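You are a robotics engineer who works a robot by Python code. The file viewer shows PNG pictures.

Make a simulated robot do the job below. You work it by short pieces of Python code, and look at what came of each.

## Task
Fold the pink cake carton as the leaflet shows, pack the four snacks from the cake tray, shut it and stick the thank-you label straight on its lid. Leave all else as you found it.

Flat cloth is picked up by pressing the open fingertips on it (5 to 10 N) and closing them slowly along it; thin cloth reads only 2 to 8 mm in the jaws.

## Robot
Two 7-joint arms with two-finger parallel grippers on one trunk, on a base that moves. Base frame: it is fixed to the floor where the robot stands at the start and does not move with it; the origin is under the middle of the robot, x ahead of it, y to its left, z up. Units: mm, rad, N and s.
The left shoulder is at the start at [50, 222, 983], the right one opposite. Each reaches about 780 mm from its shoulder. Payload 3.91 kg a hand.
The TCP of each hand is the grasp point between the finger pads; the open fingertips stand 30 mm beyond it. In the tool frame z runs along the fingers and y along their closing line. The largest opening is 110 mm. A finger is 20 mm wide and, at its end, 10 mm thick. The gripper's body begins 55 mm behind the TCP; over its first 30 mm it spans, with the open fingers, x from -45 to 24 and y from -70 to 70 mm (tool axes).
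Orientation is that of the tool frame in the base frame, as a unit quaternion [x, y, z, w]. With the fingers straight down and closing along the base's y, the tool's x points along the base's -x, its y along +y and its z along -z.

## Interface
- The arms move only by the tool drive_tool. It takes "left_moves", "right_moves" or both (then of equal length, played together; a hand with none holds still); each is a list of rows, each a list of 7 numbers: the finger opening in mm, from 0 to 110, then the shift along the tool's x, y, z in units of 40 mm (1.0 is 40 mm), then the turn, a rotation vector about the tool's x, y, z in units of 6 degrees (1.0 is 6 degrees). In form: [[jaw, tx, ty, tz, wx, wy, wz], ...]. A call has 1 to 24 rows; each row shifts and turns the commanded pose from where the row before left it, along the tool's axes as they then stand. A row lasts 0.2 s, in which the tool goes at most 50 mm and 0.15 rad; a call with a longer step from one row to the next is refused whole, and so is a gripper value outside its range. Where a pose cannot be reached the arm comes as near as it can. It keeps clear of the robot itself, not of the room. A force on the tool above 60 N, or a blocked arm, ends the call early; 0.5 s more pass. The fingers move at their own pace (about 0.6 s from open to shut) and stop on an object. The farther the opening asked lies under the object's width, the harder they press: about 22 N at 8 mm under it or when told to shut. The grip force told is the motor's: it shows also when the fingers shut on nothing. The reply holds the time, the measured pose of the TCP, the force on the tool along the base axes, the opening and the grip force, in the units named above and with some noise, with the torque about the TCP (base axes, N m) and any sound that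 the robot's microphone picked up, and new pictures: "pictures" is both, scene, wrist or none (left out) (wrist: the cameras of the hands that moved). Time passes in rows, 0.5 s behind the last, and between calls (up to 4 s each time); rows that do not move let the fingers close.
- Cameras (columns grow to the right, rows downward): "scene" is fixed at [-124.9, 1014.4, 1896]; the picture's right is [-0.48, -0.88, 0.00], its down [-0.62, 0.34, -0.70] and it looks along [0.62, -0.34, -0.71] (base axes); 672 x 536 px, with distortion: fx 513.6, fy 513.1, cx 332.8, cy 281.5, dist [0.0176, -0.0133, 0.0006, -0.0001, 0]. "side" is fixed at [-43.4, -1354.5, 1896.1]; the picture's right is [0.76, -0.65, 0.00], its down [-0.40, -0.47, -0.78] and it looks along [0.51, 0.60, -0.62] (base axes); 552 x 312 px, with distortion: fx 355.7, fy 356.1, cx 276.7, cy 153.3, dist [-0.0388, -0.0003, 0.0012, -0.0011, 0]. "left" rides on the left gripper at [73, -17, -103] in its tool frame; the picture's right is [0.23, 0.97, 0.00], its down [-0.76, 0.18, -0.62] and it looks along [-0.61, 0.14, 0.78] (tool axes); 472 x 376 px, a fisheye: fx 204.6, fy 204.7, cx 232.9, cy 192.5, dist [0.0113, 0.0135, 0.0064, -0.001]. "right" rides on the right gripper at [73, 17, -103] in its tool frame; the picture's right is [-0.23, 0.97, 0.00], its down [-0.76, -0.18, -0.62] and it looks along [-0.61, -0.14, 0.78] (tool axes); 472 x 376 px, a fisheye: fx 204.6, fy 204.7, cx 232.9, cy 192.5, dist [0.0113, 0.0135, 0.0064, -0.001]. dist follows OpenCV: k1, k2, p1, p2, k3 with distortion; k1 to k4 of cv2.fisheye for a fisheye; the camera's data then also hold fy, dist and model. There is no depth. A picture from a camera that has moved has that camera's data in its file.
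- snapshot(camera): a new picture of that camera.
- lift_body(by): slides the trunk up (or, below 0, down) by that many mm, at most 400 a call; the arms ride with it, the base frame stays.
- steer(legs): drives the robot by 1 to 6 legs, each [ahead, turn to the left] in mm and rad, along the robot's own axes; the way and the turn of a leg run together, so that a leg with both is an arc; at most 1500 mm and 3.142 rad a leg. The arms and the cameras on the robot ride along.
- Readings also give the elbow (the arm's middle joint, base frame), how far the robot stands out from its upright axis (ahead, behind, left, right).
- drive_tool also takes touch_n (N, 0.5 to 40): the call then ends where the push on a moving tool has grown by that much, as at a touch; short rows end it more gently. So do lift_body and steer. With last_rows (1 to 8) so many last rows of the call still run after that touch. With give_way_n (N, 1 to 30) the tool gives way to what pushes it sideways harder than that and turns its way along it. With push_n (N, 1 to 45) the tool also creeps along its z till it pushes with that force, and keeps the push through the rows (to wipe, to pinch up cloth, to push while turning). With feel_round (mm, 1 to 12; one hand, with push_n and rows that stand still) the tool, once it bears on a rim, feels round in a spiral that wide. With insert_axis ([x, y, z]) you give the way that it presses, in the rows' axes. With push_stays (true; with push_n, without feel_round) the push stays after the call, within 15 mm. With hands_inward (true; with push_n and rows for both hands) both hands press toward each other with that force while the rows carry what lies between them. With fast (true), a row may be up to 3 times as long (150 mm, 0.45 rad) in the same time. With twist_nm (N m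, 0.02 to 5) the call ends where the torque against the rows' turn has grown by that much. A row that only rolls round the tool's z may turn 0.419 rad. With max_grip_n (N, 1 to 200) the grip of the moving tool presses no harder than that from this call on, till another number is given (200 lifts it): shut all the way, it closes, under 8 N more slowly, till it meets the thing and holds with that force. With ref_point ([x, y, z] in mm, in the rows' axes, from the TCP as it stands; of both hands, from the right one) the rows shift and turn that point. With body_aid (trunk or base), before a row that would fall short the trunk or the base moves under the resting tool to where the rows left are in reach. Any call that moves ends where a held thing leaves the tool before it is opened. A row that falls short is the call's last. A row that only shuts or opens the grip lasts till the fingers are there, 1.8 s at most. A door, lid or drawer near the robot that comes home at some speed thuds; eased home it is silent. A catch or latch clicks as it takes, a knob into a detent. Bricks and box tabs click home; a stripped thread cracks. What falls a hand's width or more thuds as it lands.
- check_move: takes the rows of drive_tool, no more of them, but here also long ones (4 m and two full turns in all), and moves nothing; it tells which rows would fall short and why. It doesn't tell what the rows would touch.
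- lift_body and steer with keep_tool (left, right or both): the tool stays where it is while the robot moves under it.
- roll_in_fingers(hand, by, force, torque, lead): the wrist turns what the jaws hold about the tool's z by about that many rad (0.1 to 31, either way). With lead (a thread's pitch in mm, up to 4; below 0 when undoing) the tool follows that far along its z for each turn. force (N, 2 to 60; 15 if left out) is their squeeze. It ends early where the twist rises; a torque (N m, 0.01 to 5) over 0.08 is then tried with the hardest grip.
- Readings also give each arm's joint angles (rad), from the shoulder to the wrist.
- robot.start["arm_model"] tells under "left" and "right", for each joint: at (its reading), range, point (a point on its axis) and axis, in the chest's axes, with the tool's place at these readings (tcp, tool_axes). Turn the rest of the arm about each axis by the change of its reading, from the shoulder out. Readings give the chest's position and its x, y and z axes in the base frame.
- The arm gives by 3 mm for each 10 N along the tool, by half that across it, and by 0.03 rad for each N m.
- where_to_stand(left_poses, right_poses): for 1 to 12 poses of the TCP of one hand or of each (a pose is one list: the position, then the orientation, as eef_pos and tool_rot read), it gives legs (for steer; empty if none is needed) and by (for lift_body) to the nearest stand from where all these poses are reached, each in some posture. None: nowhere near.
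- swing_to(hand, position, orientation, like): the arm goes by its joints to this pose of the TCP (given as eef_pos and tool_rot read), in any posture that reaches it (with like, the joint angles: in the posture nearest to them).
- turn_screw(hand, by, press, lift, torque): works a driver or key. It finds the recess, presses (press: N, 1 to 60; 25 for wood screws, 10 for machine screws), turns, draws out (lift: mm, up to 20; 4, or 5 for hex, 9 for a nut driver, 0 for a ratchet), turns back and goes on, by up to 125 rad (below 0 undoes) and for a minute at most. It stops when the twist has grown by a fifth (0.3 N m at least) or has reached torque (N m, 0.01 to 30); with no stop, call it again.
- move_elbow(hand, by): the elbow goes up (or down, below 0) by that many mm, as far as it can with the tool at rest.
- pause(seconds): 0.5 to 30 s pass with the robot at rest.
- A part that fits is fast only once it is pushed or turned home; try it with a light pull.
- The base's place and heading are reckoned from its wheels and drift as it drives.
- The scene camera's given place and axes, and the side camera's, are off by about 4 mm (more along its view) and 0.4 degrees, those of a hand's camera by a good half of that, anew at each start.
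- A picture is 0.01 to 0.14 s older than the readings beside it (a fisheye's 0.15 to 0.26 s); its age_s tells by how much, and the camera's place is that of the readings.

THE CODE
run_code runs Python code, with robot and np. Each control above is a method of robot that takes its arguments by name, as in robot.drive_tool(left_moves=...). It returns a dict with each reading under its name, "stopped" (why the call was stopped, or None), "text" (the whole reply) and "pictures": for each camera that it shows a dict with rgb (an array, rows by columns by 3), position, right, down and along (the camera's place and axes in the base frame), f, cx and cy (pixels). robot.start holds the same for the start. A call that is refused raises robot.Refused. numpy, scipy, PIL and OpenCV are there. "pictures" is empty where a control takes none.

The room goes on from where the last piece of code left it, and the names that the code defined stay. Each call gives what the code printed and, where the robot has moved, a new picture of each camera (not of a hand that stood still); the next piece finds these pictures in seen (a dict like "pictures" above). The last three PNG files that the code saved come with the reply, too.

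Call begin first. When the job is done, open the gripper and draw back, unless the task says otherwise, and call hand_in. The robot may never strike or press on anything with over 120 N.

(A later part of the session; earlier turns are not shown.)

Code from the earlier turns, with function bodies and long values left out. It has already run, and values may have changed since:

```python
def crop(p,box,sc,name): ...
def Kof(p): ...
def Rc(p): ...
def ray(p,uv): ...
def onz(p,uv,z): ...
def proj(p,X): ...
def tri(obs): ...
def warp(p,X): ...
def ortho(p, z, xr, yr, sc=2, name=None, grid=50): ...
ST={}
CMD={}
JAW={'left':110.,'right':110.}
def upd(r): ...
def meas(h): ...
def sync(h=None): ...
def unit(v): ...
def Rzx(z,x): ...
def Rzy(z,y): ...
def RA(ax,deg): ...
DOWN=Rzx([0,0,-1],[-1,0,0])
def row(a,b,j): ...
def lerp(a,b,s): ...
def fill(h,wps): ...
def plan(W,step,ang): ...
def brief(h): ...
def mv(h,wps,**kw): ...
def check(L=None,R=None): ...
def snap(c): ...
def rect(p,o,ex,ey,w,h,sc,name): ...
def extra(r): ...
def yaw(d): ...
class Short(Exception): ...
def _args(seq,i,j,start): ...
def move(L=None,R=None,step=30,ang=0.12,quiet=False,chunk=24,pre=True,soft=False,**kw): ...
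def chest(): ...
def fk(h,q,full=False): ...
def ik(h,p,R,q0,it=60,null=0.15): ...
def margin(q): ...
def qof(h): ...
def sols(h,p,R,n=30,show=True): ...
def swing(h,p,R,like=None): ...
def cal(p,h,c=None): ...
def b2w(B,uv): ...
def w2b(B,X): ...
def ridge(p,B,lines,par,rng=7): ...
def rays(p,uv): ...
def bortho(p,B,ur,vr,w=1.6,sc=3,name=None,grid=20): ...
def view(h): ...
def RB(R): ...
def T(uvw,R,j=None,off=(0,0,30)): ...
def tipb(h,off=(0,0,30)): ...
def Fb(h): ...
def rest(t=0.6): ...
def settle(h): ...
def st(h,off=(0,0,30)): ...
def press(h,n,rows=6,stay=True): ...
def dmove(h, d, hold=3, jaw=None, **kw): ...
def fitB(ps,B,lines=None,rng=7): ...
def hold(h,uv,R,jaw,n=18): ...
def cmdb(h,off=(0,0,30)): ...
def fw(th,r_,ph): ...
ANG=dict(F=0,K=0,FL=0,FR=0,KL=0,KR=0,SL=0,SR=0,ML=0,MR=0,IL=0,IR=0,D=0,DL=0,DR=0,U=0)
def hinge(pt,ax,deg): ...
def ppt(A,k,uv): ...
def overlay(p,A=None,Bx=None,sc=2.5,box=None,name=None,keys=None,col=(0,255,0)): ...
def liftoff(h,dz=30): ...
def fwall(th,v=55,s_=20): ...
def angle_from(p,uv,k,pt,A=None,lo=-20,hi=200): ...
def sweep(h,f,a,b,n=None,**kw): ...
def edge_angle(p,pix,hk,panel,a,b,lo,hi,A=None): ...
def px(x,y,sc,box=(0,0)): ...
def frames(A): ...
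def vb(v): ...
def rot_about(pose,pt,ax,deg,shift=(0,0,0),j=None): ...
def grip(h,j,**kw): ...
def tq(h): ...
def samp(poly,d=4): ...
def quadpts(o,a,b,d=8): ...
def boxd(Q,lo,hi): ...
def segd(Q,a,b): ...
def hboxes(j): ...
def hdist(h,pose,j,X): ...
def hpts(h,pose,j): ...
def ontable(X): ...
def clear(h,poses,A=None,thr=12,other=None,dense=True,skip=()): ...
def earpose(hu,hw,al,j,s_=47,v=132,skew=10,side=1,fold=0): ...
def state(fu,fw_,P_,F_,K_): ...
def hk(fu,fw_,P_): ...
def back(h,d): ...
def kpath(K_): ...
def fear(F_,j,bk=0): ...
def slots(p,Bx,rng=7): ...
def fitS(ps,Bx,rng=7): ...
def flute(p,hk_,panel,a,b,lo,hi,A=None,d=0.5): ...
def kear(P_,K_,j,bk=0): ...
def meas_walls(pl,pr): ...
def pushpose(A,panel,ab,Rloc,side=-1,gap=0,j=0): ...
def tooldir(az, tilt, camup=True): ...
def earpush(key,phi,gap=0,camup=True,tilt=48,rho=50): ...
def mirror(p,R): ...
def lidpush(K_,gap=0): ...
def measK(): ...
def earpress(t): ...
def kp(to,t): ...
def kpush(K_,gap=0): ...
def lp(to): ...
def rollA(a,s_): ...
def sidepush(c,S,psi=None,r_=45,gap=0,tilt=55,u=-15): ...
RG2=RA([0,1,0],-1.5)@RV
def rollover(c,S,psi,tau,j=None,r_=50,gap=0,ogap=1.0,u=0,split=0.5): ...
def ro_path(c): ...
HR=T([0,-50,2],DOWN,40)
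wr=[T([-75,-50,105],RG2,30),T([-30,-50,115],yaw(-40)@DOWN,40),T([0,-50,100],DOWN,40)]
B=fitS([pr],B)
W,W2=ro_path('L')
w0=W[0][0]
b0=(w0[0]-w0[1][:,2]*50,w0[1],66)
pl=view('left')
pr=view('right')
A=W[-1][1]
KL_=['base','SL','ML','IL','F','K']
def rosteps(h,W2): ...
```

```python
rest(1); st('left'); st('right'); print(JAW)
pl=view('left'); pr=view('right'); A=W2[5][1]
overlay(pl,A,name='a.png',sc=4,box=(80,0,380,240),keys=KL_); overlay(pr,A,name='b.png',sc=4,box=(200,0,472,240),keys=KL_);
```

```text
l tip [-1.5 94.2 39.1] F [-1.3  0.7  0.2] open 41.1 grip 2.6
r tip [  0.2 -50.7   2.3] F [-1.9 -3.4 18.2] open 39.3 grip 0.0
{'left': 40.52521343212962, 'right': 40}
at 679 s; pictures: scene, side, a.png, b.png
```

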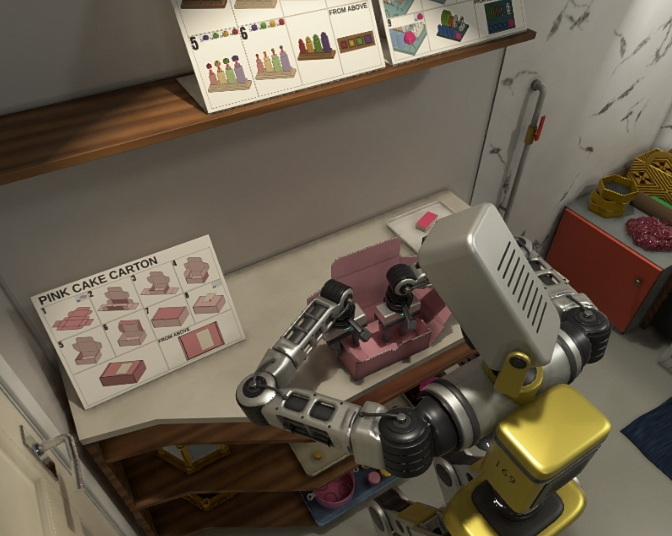

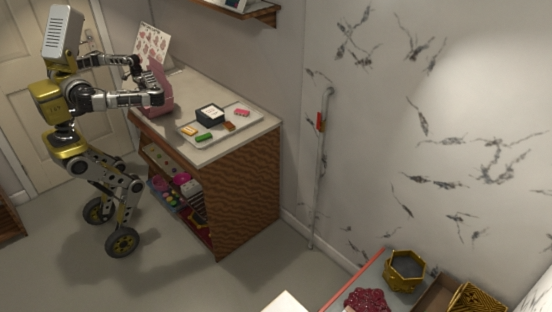

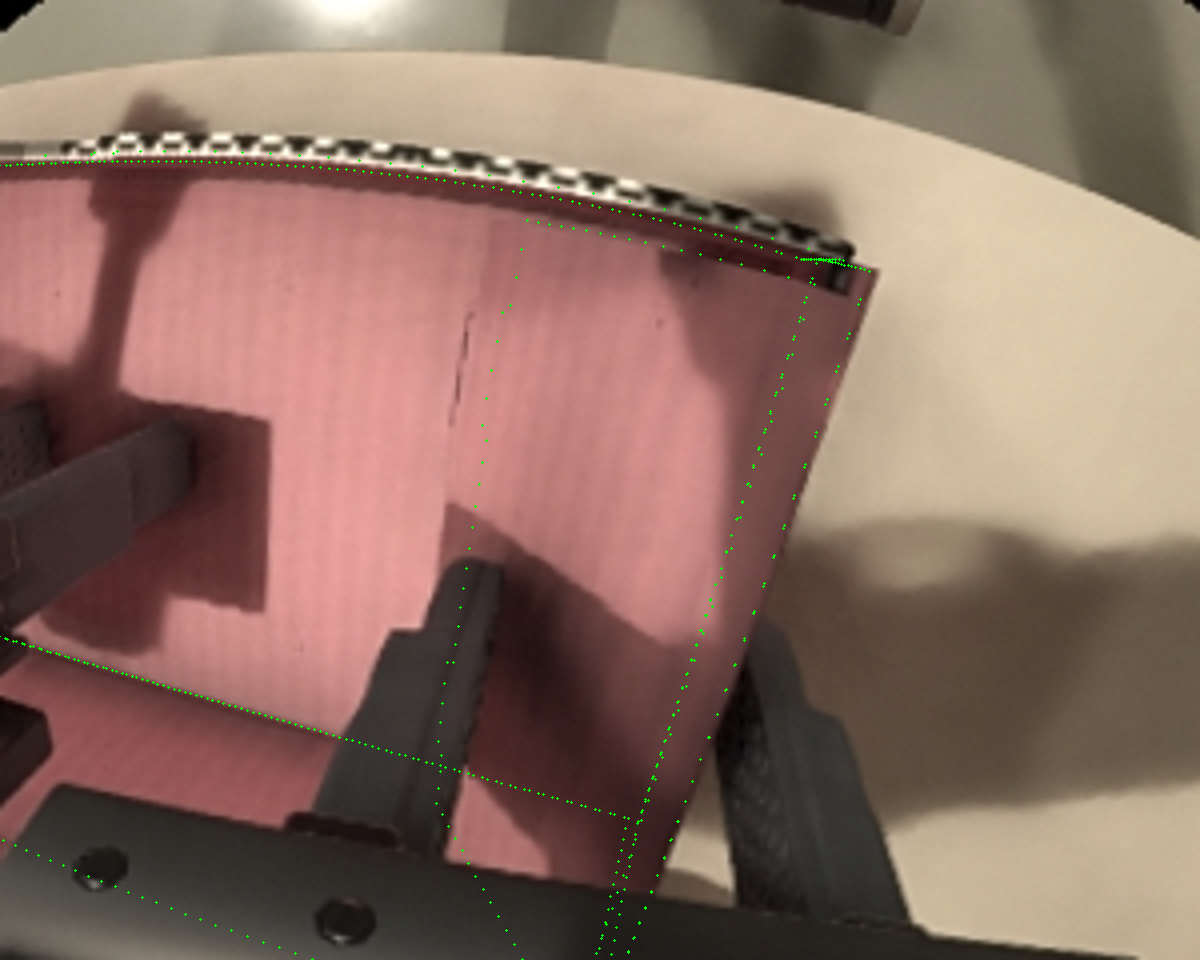

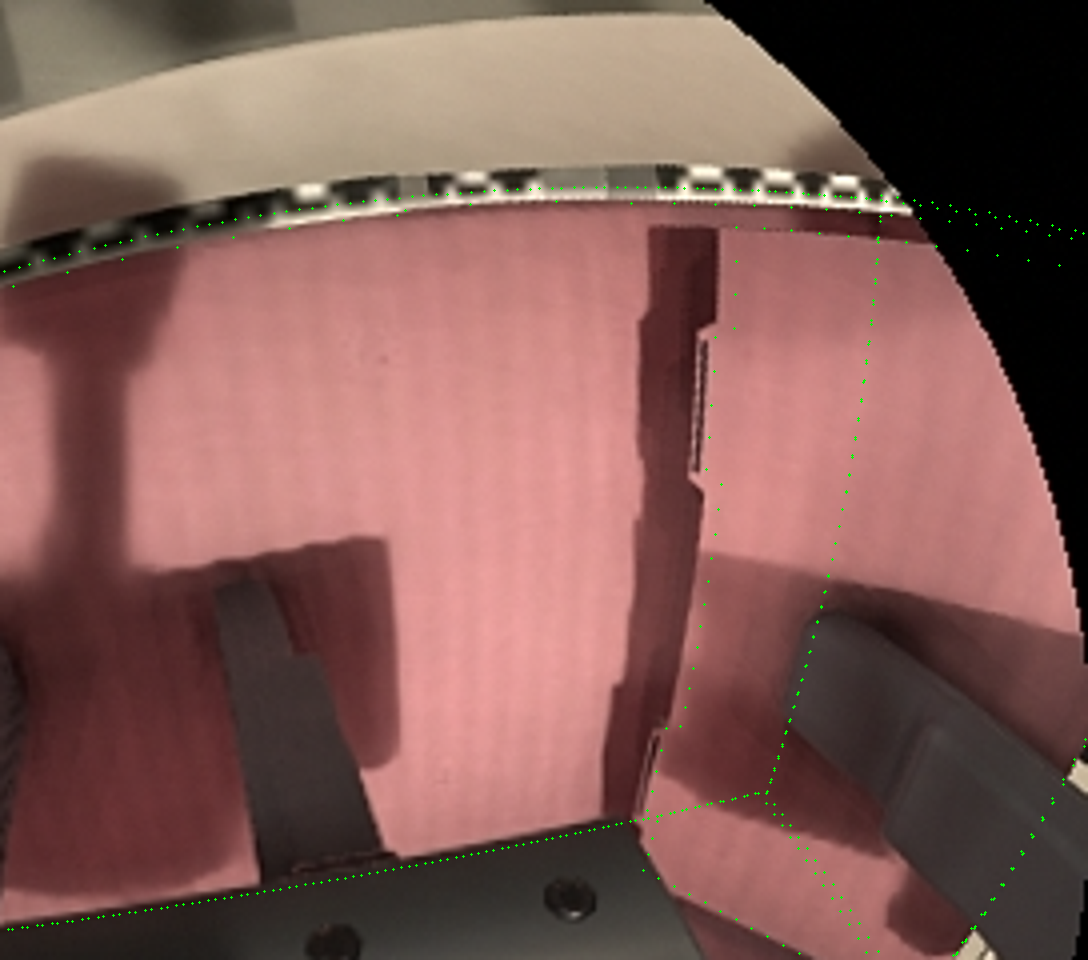

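```python
def rosteps(h,W2):
    for w,A in W2:
        for k in range(3):
            r=mv(h,[(w[0],w[1],None),(None,None,w[2]),(None,None),(None,None)],quiet=True,step=8,ang=0.08,soft=True)
            ex=extra(r)
            if ex: print(ex)
            if not r['stopped']: break
            if 'left the tool' not in r['stopped']: raise Short(r['stopped'])
        print(round(A['M'+h[0].upper()]+A['I'+h[0].upper()]),end=' '); st(h)
rosteps('left',W2[6:])
pl=view('left'); pr=view('right'); A=W2[-1][1]
overlay(pl,A,name='a.png',sc=4,box=(80,0,380,240),keys=KL_); overlay(pr,A,name='b.png',sc=4,box=(200,0,472,240),keys=KL_);
```

```text
146 l tip [ 2.2 96.6 33.7] F [ 0.2 -0.9  1.6] open 36.5 grip 1.2
152 l tip [ 0.4 98.8 32.8] F [-0.5  0.4  2. ] open 31.9 grip 1.5
158 l tip [  1.8 101.7  29.4] F [-1.2 -1.7  2. ] open 27.6 grip 1.5
164 l tip [  1.5 103.9  29.1] F [-0.4 -2.2  4.5] open 24.4 grip 4.5
170 l tip [  1.4 104.5  29.3] F [ 1.  -4.4  6.5] open 23.1 grip 12.7
at 686 s; pictures: scene, left, side, a.png, b.png
```

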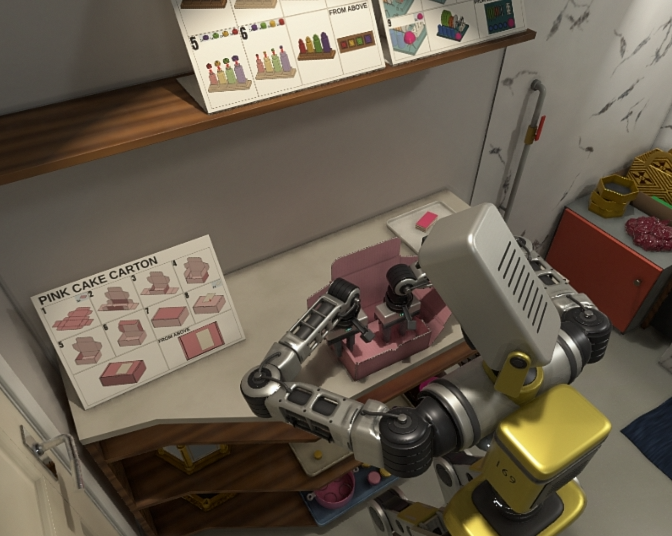

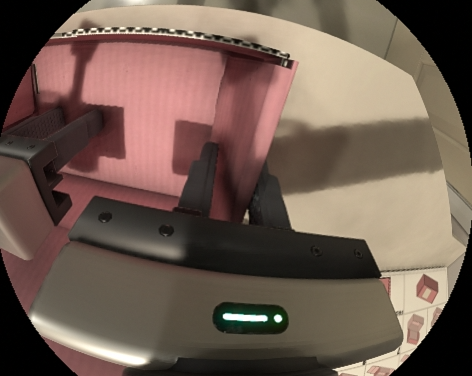

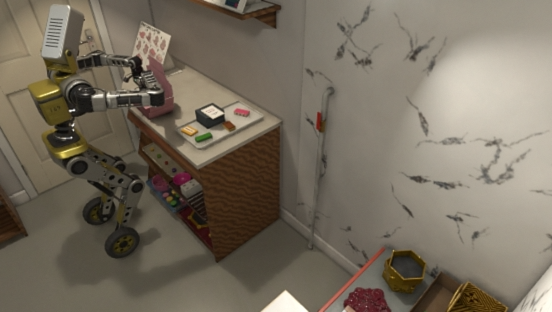

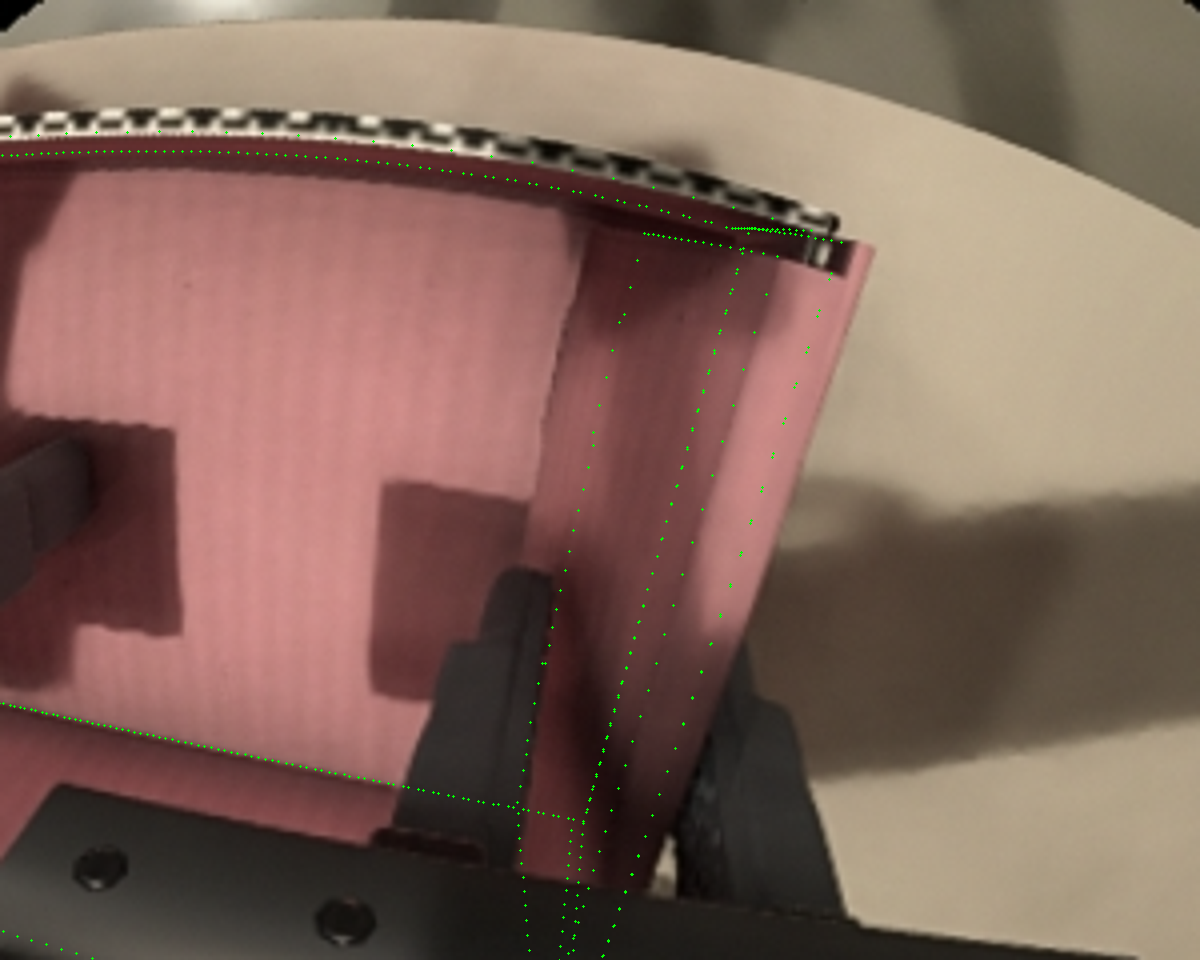

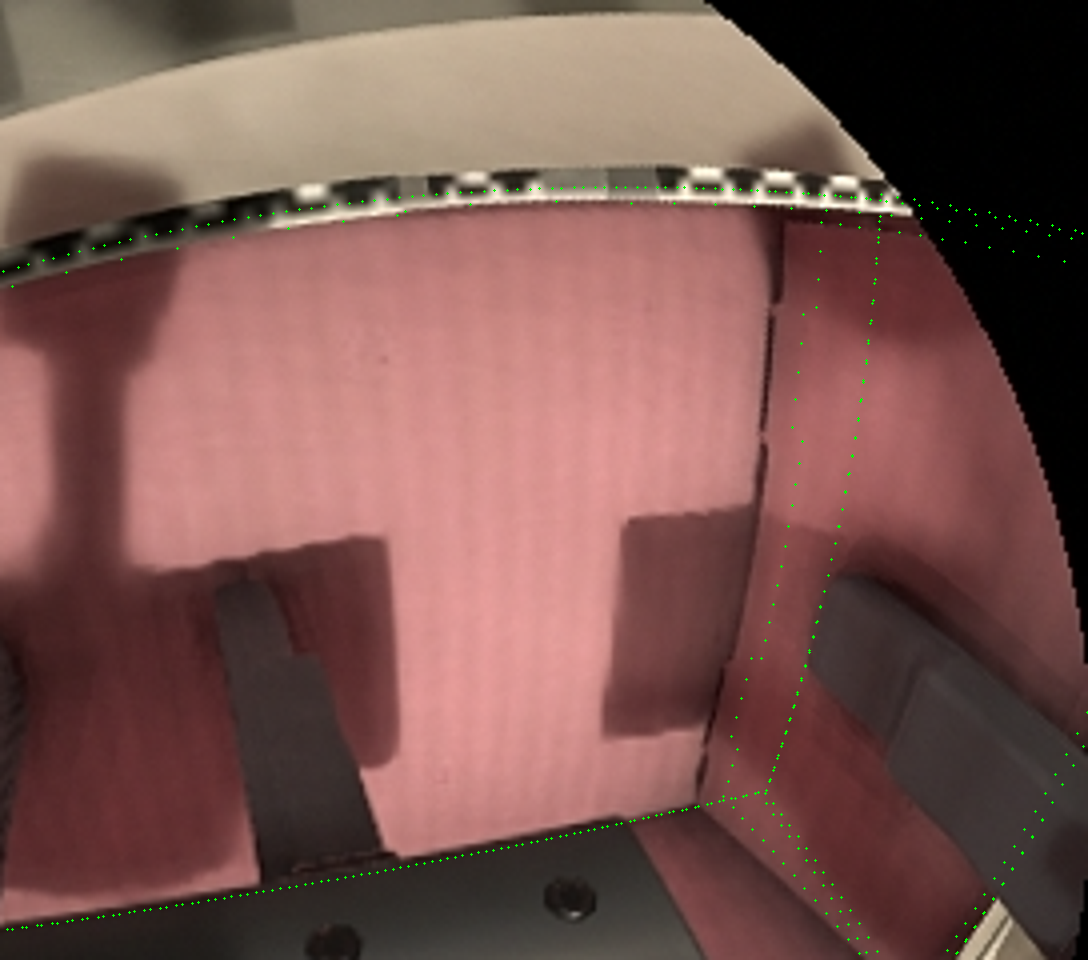

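```python
def pinchstep(h,dv,dw,j,n=3):
    s_=1 if h=='left' else -1
    for k in range(3):
        p,R=CMD[h];r=mv(h,[(p+vb([0,dv*s_,dw]) if k==0 else p,R,None),(None,None,j)]+[(None,None)]*n,quiet=True,soft=True,pre=False)
        ex=extra(r)
        if ex: print(ex)
        if not r['stopped']: break
        if 'left the tool' not in r['stopped']: raise Short(r['stopped'])
    st(h)
pinchstep('left',-1,3.5,17); pinchstep('left',0.5,0.5,13); pinchstep('left',1,0,9); st('right')
pl=view('left'); pr=view('right')
overlay(pl,A,name='a.png',sc=4,box=(80,0,380,240),keys=KL_); overlay(pr,A,name='b.png',sc=4,box=(200,0,472,240),keys=KL_);
```

```text
l tip [  1.4 104.9  29.4] F [-0.3 -3.3 -1.3] open 22.8 grip 12.3
l tip [  2.4 104.9  29.4] F [-0.3 -2.4 -1.7] open 21.8 grip 19.9
l tip [  2.2 105.2  29.4] F [ 1.8 -3.5 -1. ] open 21.6 grip 19.5
r tip [ -0.1 -50.1   2.8] F [-1.2 -2.9 18.1] open 39.3 grip 0.0
at 690 s; pictures: scene, side, a.png, b.png
```

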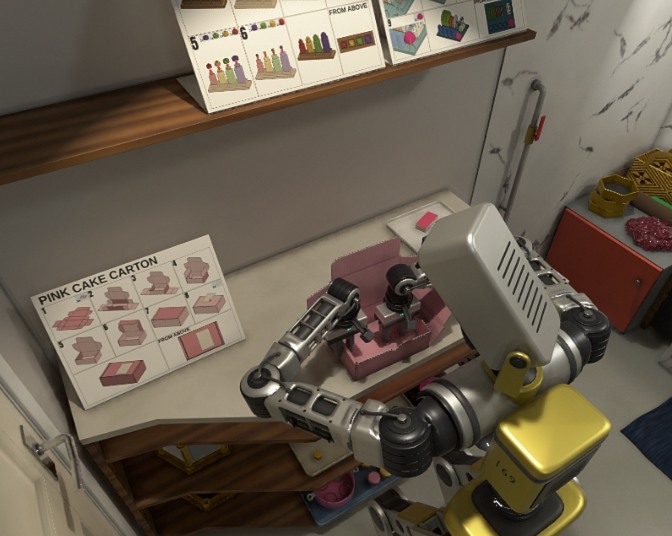

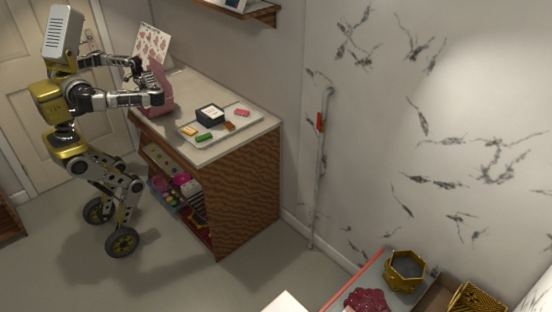

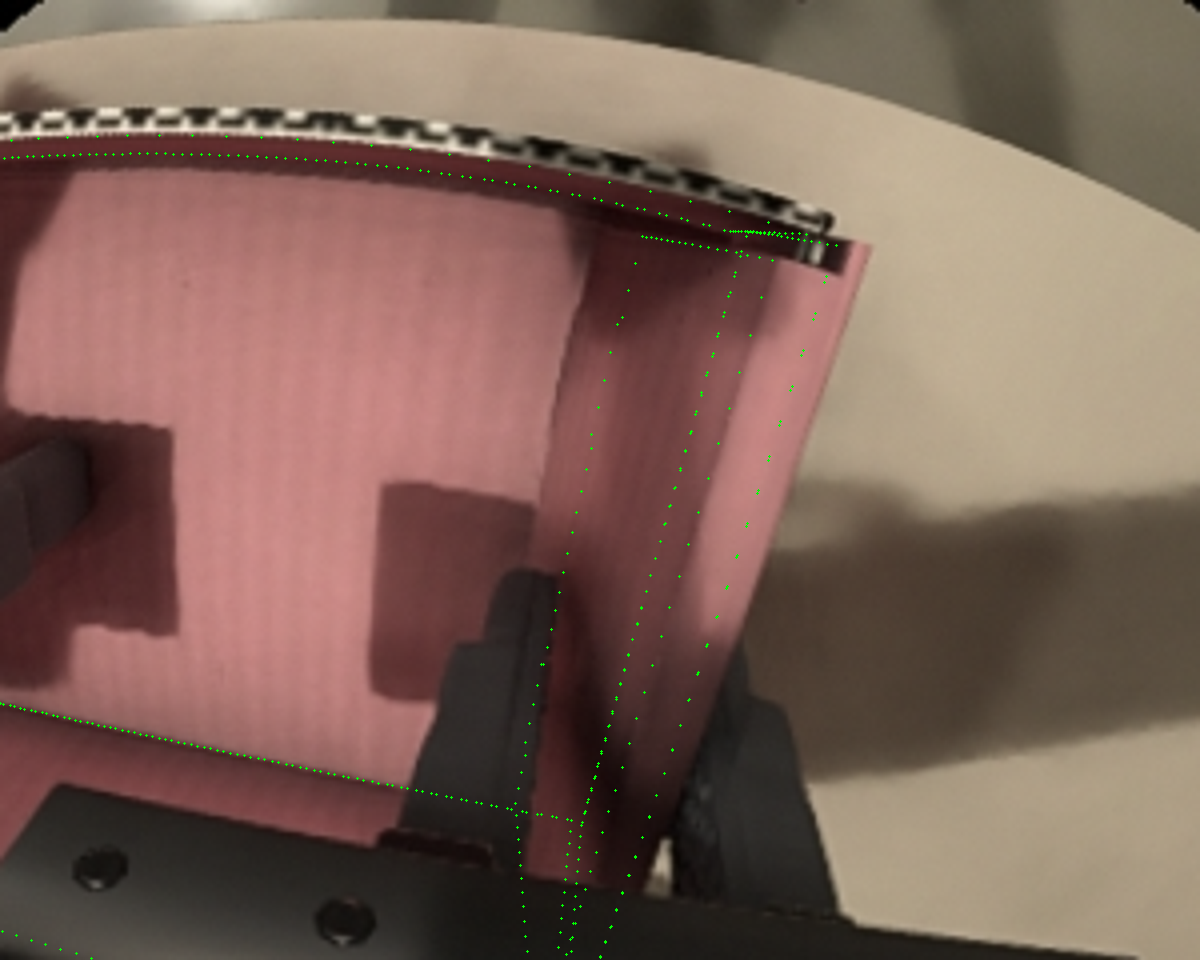

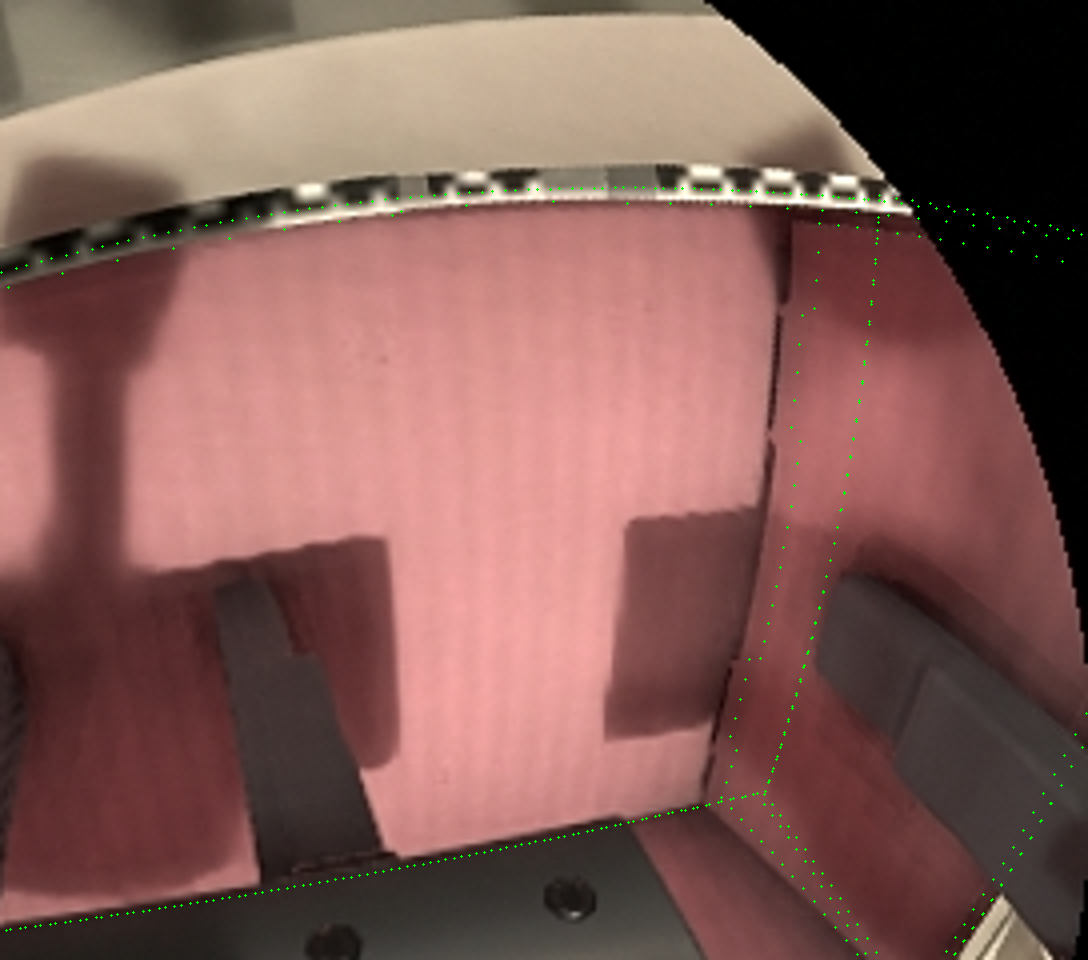

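```python
def opad(h):
    s_=1 if h=='left' else -1;p,R=meas(h);return w2b(B,p+R@[0,s_*ST[h+'_opening']/2,30])
def ipad(h):
    s_=1 if h=='left' else -1;p,R=meas(h);return w2b(B,p+R@[0,-s_*ST[h+'_opening']/2,30])
def rep(h): print('in',ipad(h),'out',opad(h),'F',Fb(h),'tq',tq(h)[0],'open',ST[h+'_opening'],'grip',ST[h+'_grip_force'])
pinchstep('left',-4,0,33); rep('left')
c=cmdb('left'); print(c)
move(L=[T([0,99.5,10],DOWN,33)]+[(None,None)]*3,step=4,soft=True,quiet=True); rep('left')
pinchstep('left',1.5,0,15); rep('left')
pr=view('right'); overlay(pr,A,name='b.png',sc=4,box=(200,0,472,240),keys=KL_);
```

```text
l tip [  0.6 103.5  31. ] F [ 0.2 -1.3  0.3] open 33.7 grip 0.7
in [ 0.6 86.6 31.2] out [  0.6 120.3  30.8] F [ 0.2 -1.3  0.3] tq -0.04 open 33.7 grip 0.7
[ -0.  102.4  30.4]
in [ 0.7 84.  11.3] out [  0.7 117.6  11.3] F [-0.6 -0.1  0.3] tq -0.02 open 33.6 grip 0.4
l tip [  1.1 104.5  11.9] F [-1.6  3.5  2.6] open 23.7 grip 19.7
in [ 1.1 92.6 12. ] out [  1.1 116.3  11.8] F [-1.6  3.5  2.6] tq -0.43 open 23.7 grip 19.7
at 695 s; pictures: scene, left, side, b.png
```

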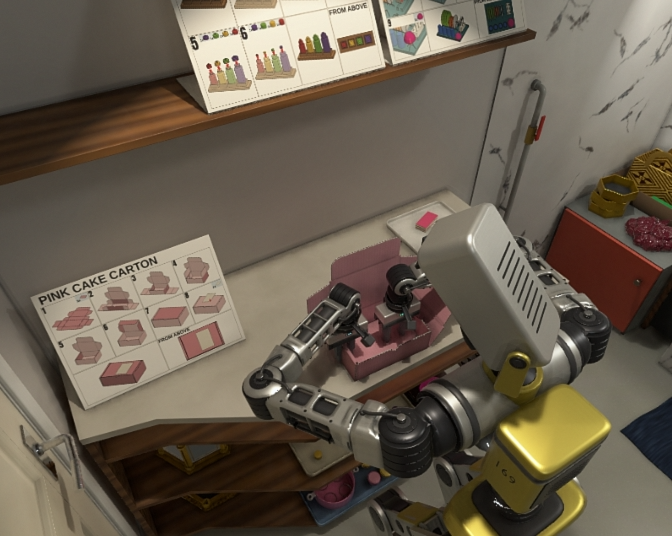

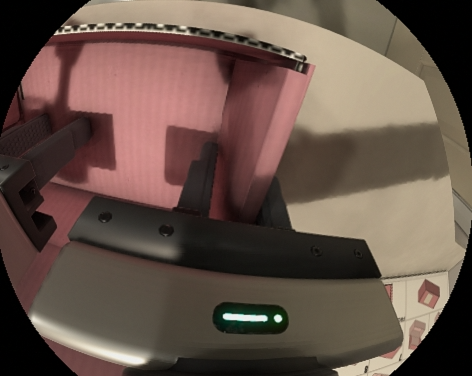

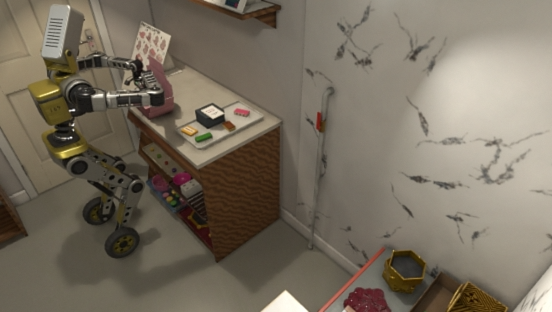

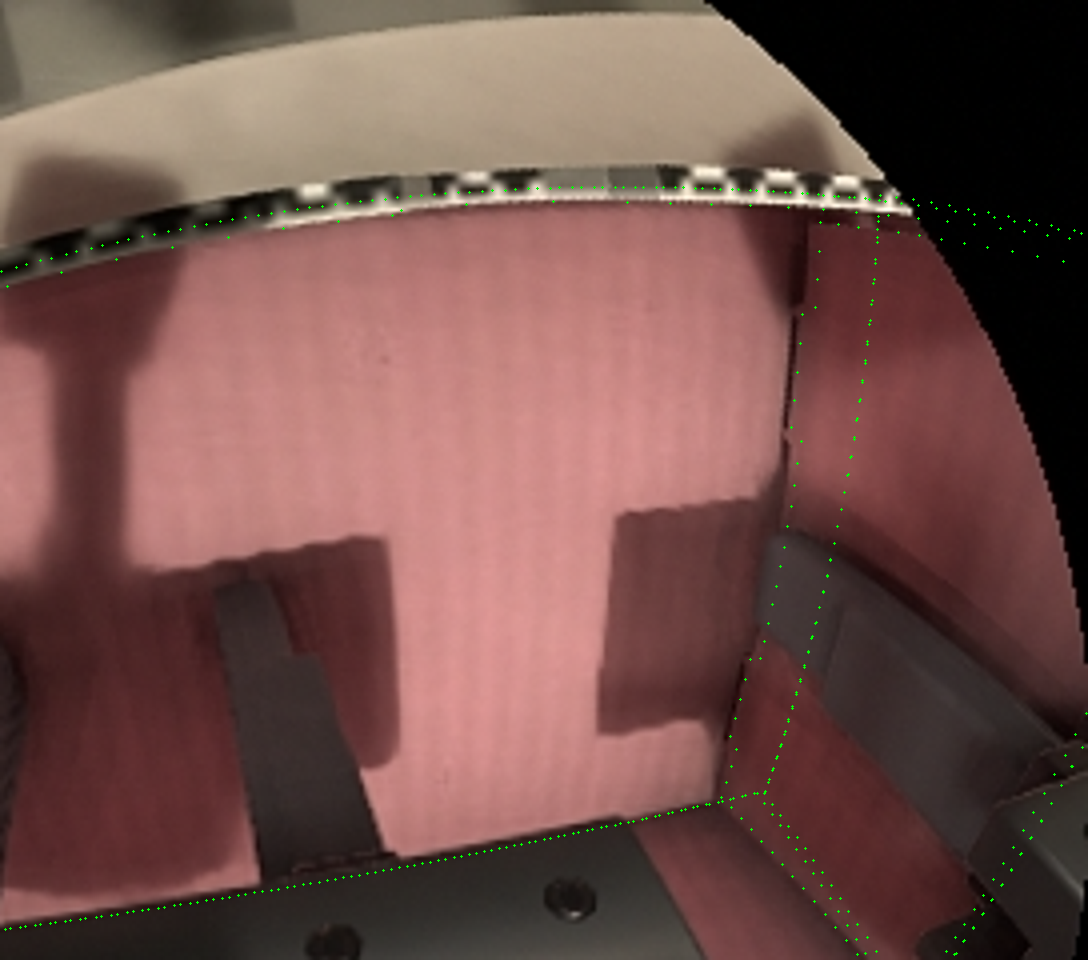

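```python
def ratchet(h,dtau,j=4,fv0=0):
    s_=1 if h=='left' else -1
    F=Fb(h); o=cmdb(h,(0,s_*ST[h+'_opening']/2,30))
    w=rot_about(CMD[h],o,(-s_,0,0),dtau,(0,float(np.clip(0.4*(F[1]-fv0*s_),-2.5,2.5)),float(np.clip(0.25*(F[2]-1),-1.5,1.5))),j)
    r=mv(h,[w]+[(None,None)]*4,quiet=True,soft=True,pre=False,ang=0.04)
    ex=extra(r)
    if ex: print(ex)
    rep(h)
for i in range(4): ratchet('left',2.5)
pr=view('right'); pl=view('left'); overlay(pl,A,name='a.png',sc=4,box=(80,0,380,240),keys=KL_); overlay(pr,A,name='b.png',sc=4,box=(200,0,472,240),keys=KL_);
```

```text
in [ 1.9 98.4 12.3] out [  1.9 116.8  11.6] F [-2.2  4.8  1.2] tq -0.06 open 18.4 grip 22.2
in [  2.  103.7  11.9] out [  2.  116.7  11. ] F [-1.   3.4 -0.2] tq 0.26 open 13.1 grip 15.4
in [  2.  102.7  12.3] out [  2.  116.6  11. ] F [ 0.3 -2.7 -0.5] tq 1.1 open 14.0 grip 17.6
in [  2.  100.6  12.9] out [  1.9 116.9  10.8] F [-2.7 -1.2  1.2] tq 1.37 open 16.4 grip 21.6
at 701 s; pictures: scene, left, side, a.png, b.png
```

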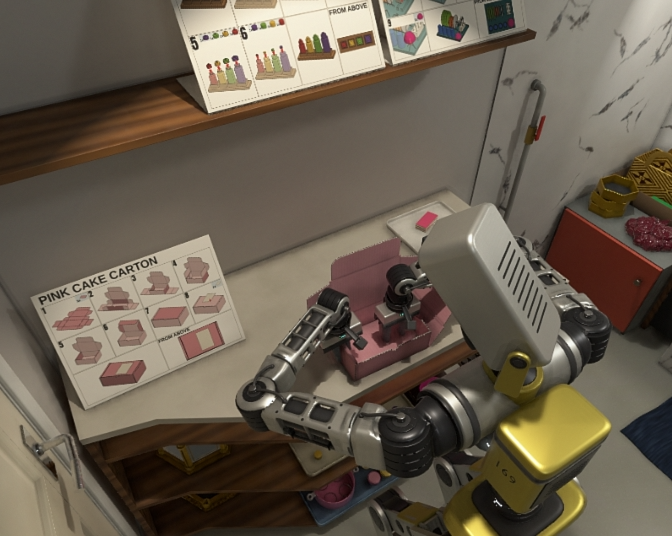

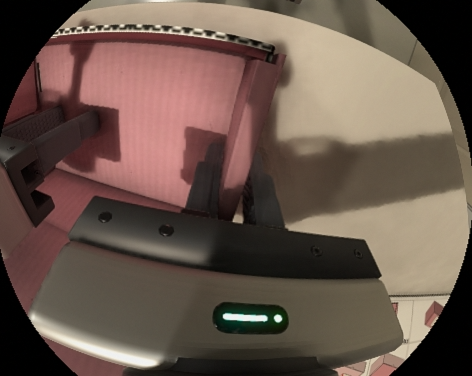

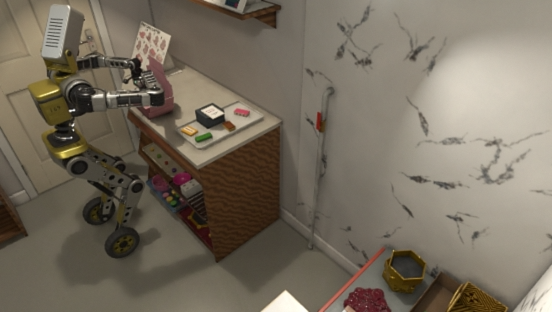

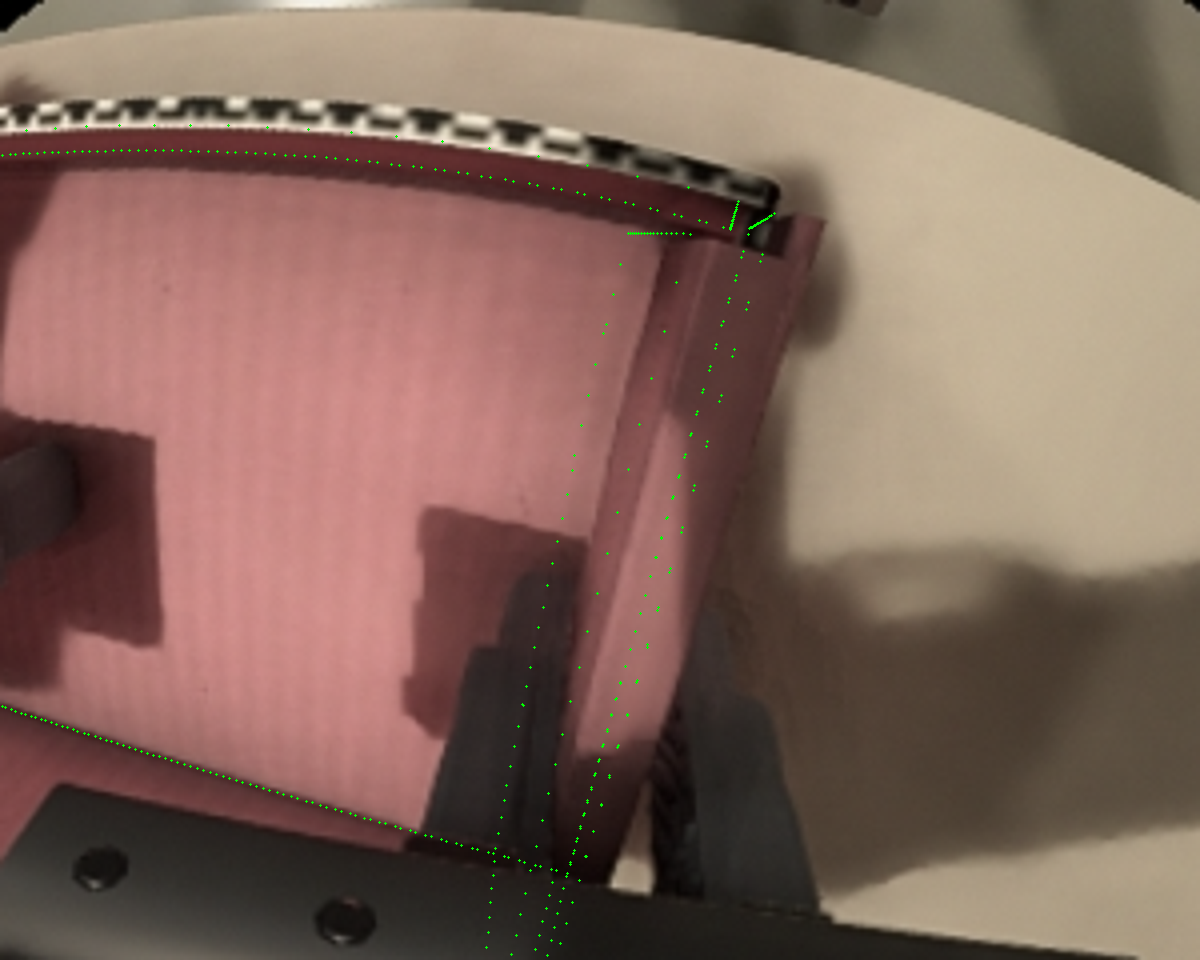

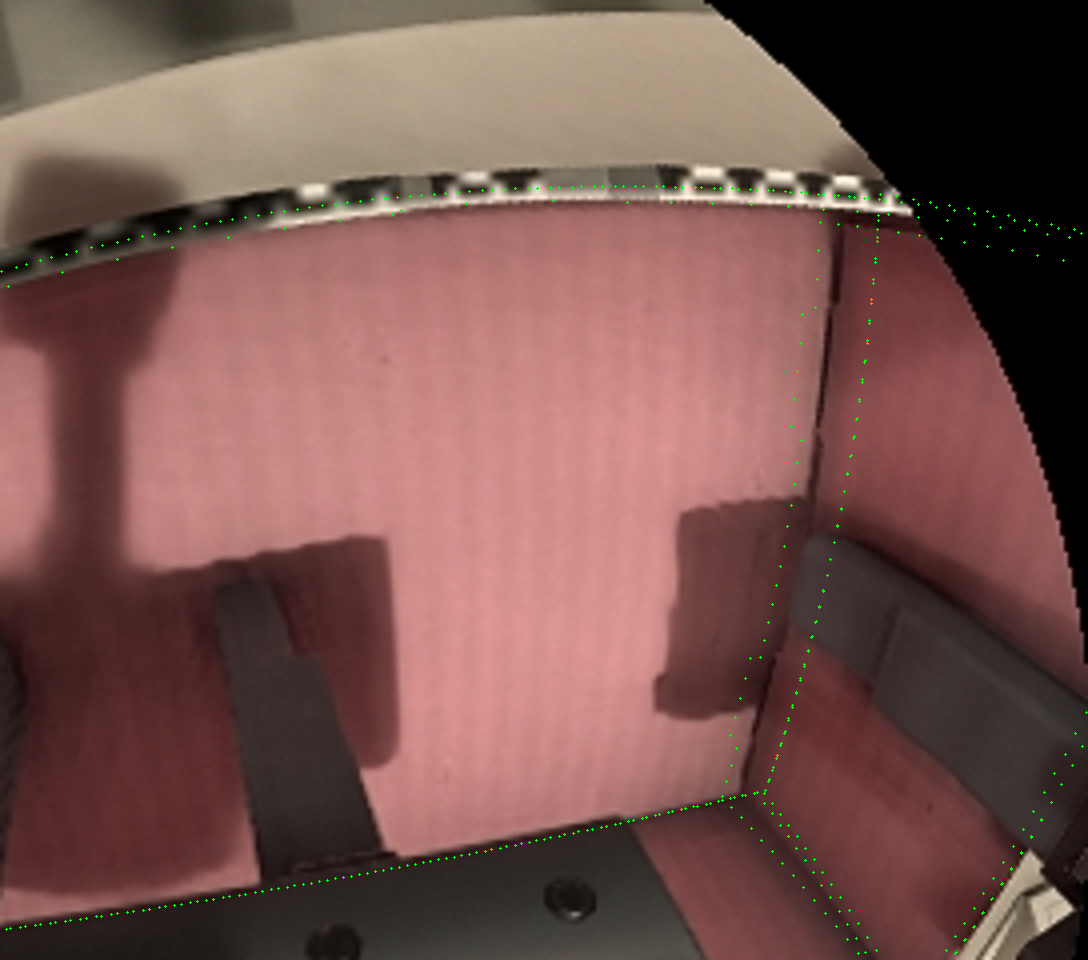

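```python
for i in range(4): ratchet('left',-2.5,0)
pr=view('right'); pl=view('left'); A=dict(ANG,SL=90,ML=90,IL=90)
overlay(pl,A,name='a.png',sc=4,box=(80,0,380,240),keys=KL_); overlay(pr,A,name='b.png',sc=4,box=(200,0,472,240),keys=KL_);
```

```text
in [  2.  102.4  12.3] out [  2.  116.7  10.8] F [2.  4.4 2.4] tq 0.83 open 14.4 grip 17.9
in [  2.  103.1  12.1] out [  2.  116.7  10.9] F [-0.6  4.9  1.4] tq 0.31 open 13.7 grip 16.9
in [  2.1 106.5  11.3] out [  2.1 116.6  11.1] F [ 0.7  2.6 -1.2] tq 0.69 open 10.1 grip 21.3
in [  2.  107.9  11.1] out [  2.  116.8  11.1] F [-1.4  4.   0.7] tq 0.09 open 8.9 grip 19.4
at 708 s; pictures: scene, left, side, a.png, b.png
```

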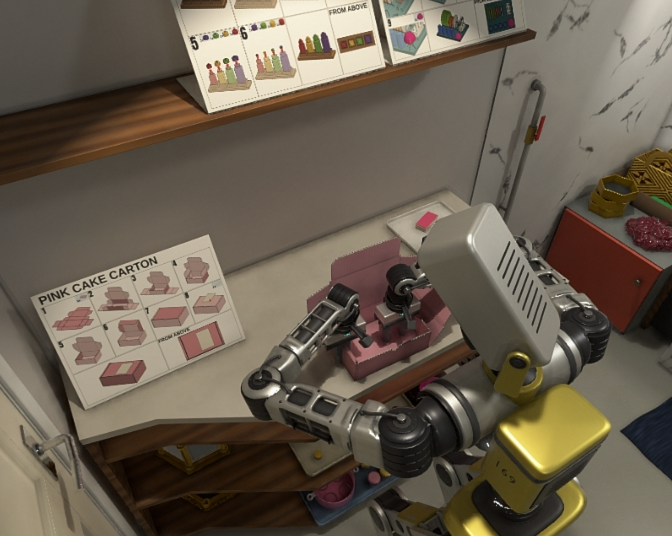

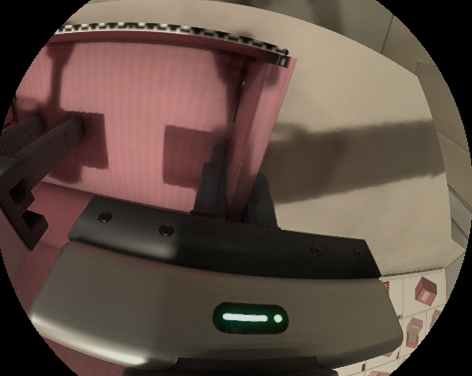

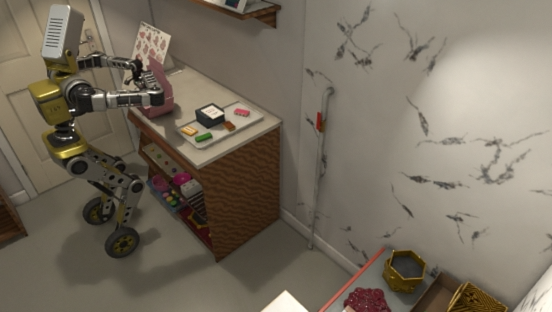

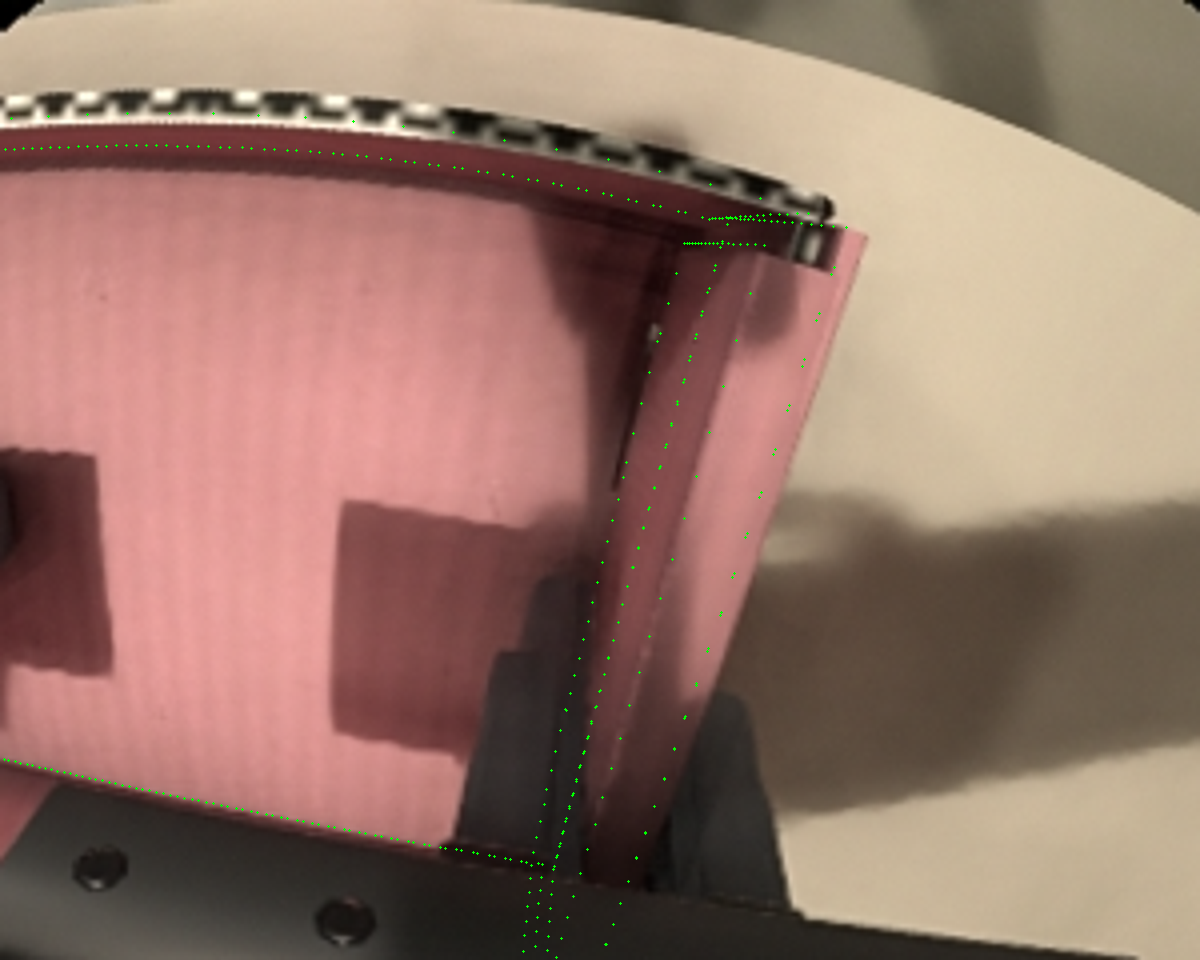

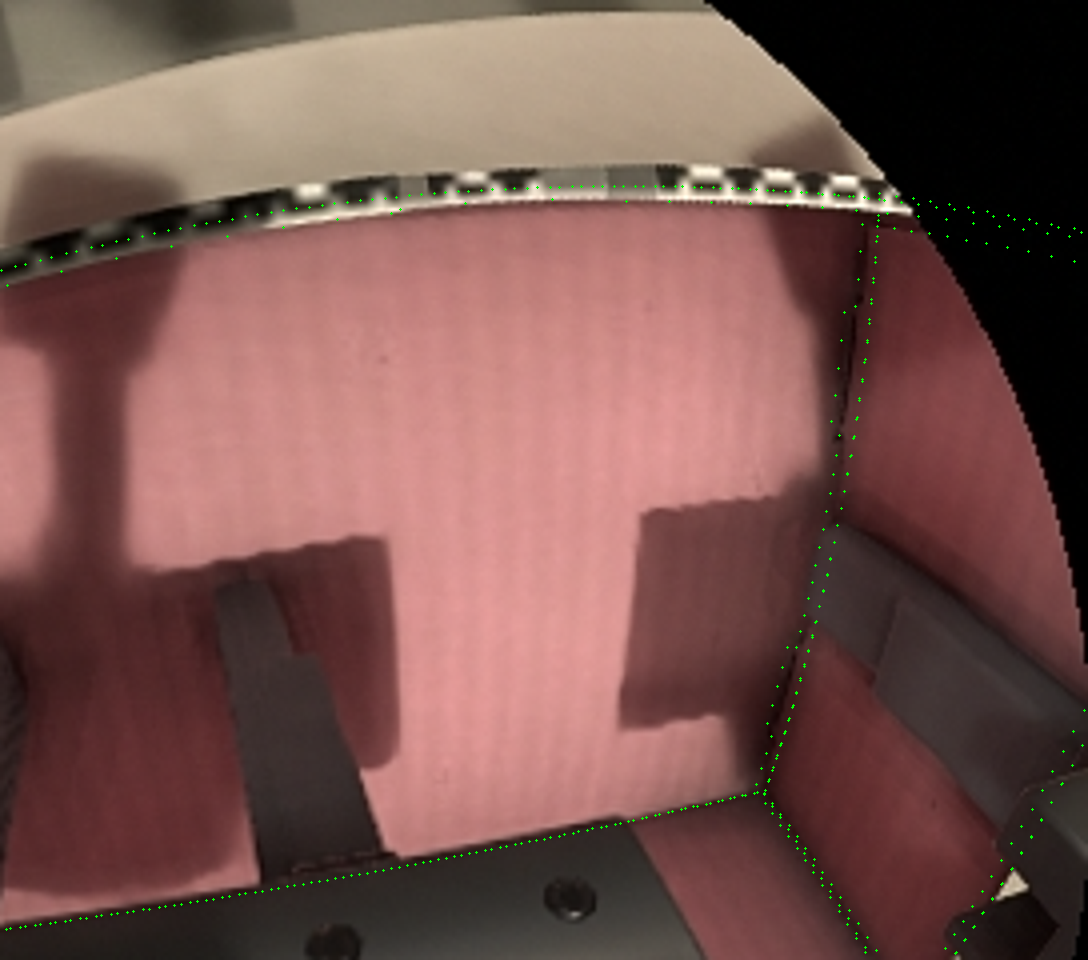

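```python
print([k for k in ST if k!='text']); print({k:v for k,v in ST.items() if 'sound' in k or 'hear' in k})
pinchstep('left',0.7,0,16); rep('left'); print(ST['text'][-600:])
pinchstep('left',0,0,30); rep('left')
pr=view('right'); pl=view('left')
crop(pl,(150,20,330,230),5,'a.png'); crop(pr,(340,30,472,230),5,'b.png')
```

```text
['stopped', 'time', 'left_eef_pos', 'left_tool_rot', 'left_force', 'left_ft_torque', 'left_opening', 'left_grip_force', 'left_joint angles', 'left_elbow', 'right_eef_pos', 'right_tool_rot', 'right_force', 'right_ft_torque', 'right_opening', 'right_grip_force', 'right_joint angles', 'right_elbow', 'trunk travel left (down, up)', 'robot x, y, heading', 'stands out', 'chest position', 'chest axes', "left joints allow a turn about the tool's z of", "right joints allow a turn about the tool's z of", 'left_mean force', 'right_mean force', 'stopped in row 11 (left hand)', 'left hand out of reach, approached as far as the arm can', 'right hand out of reach, approached as far as the arm can', 'stopped in row 4 (right hand)', 'right_still pressing with', 'stopped in row 6 (right hand)', 'stopped in row 8 (left hand)', 'stopped in row 7 (right hand)', 'stopped in row 5 (right hand)', 'stopped in row 5 (left hand)', 'left_still pressing with', 'stopped in row 4 (left hand)']
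{}
l tip [  1.4 111.2  10.1] F [ 0.8 -0.2  1. ] open 16.0 grip 0.0
in [  1.4 103.2  10.1] out [  1.4 119.2  10.1] F [ 0.8 -0.2  1. ] tq -0.0 open 16.0 grip 0.0
 [-1.3, -2.1, 17.4]
right_mean force: [-1.48, -2.83, 17.87]
right_still pressing with: 18
right_ft_torque: [-0.04, 0.1, 0.02]
right_opening: 39.2
right_grip_force: 0.0
right_joint angles: [1.396, 0.424, -1.583, 1.726, -1.744, 1.513, -1.777]
right_elbow: [492.3, 179.9, 1041.6]
left joints allow a turn about the tool's z of: [0.873, -5.061]
trunk travel left (down, up): [-333.0, 149.0]
robot x, y, heading: [149.3, 487.7, 0.057]
stands out: [475.0, 293.0, 427.0, 381.0]
chest position: [149.4, 489.4, 1090.5]
chest axes: [[0.9983, 0.0577, 0.0014], [-0.0577, 0.9983, 0.0001], [-0.0014, -0.0001, 1.0]]
l tip [  1.5 111.7  10.5] F [ 0.2  0.1 -0.1] open 29.9 grip 0.1
in [ 1.5 96.8 10.4] out [  1.5 126.7  10.6] F [ 0.2  0.1 -0.1] tq 0.01 open 29.9 grip 0.1
at 711 s; pictures: scene, left, side, a.png, b.png
```

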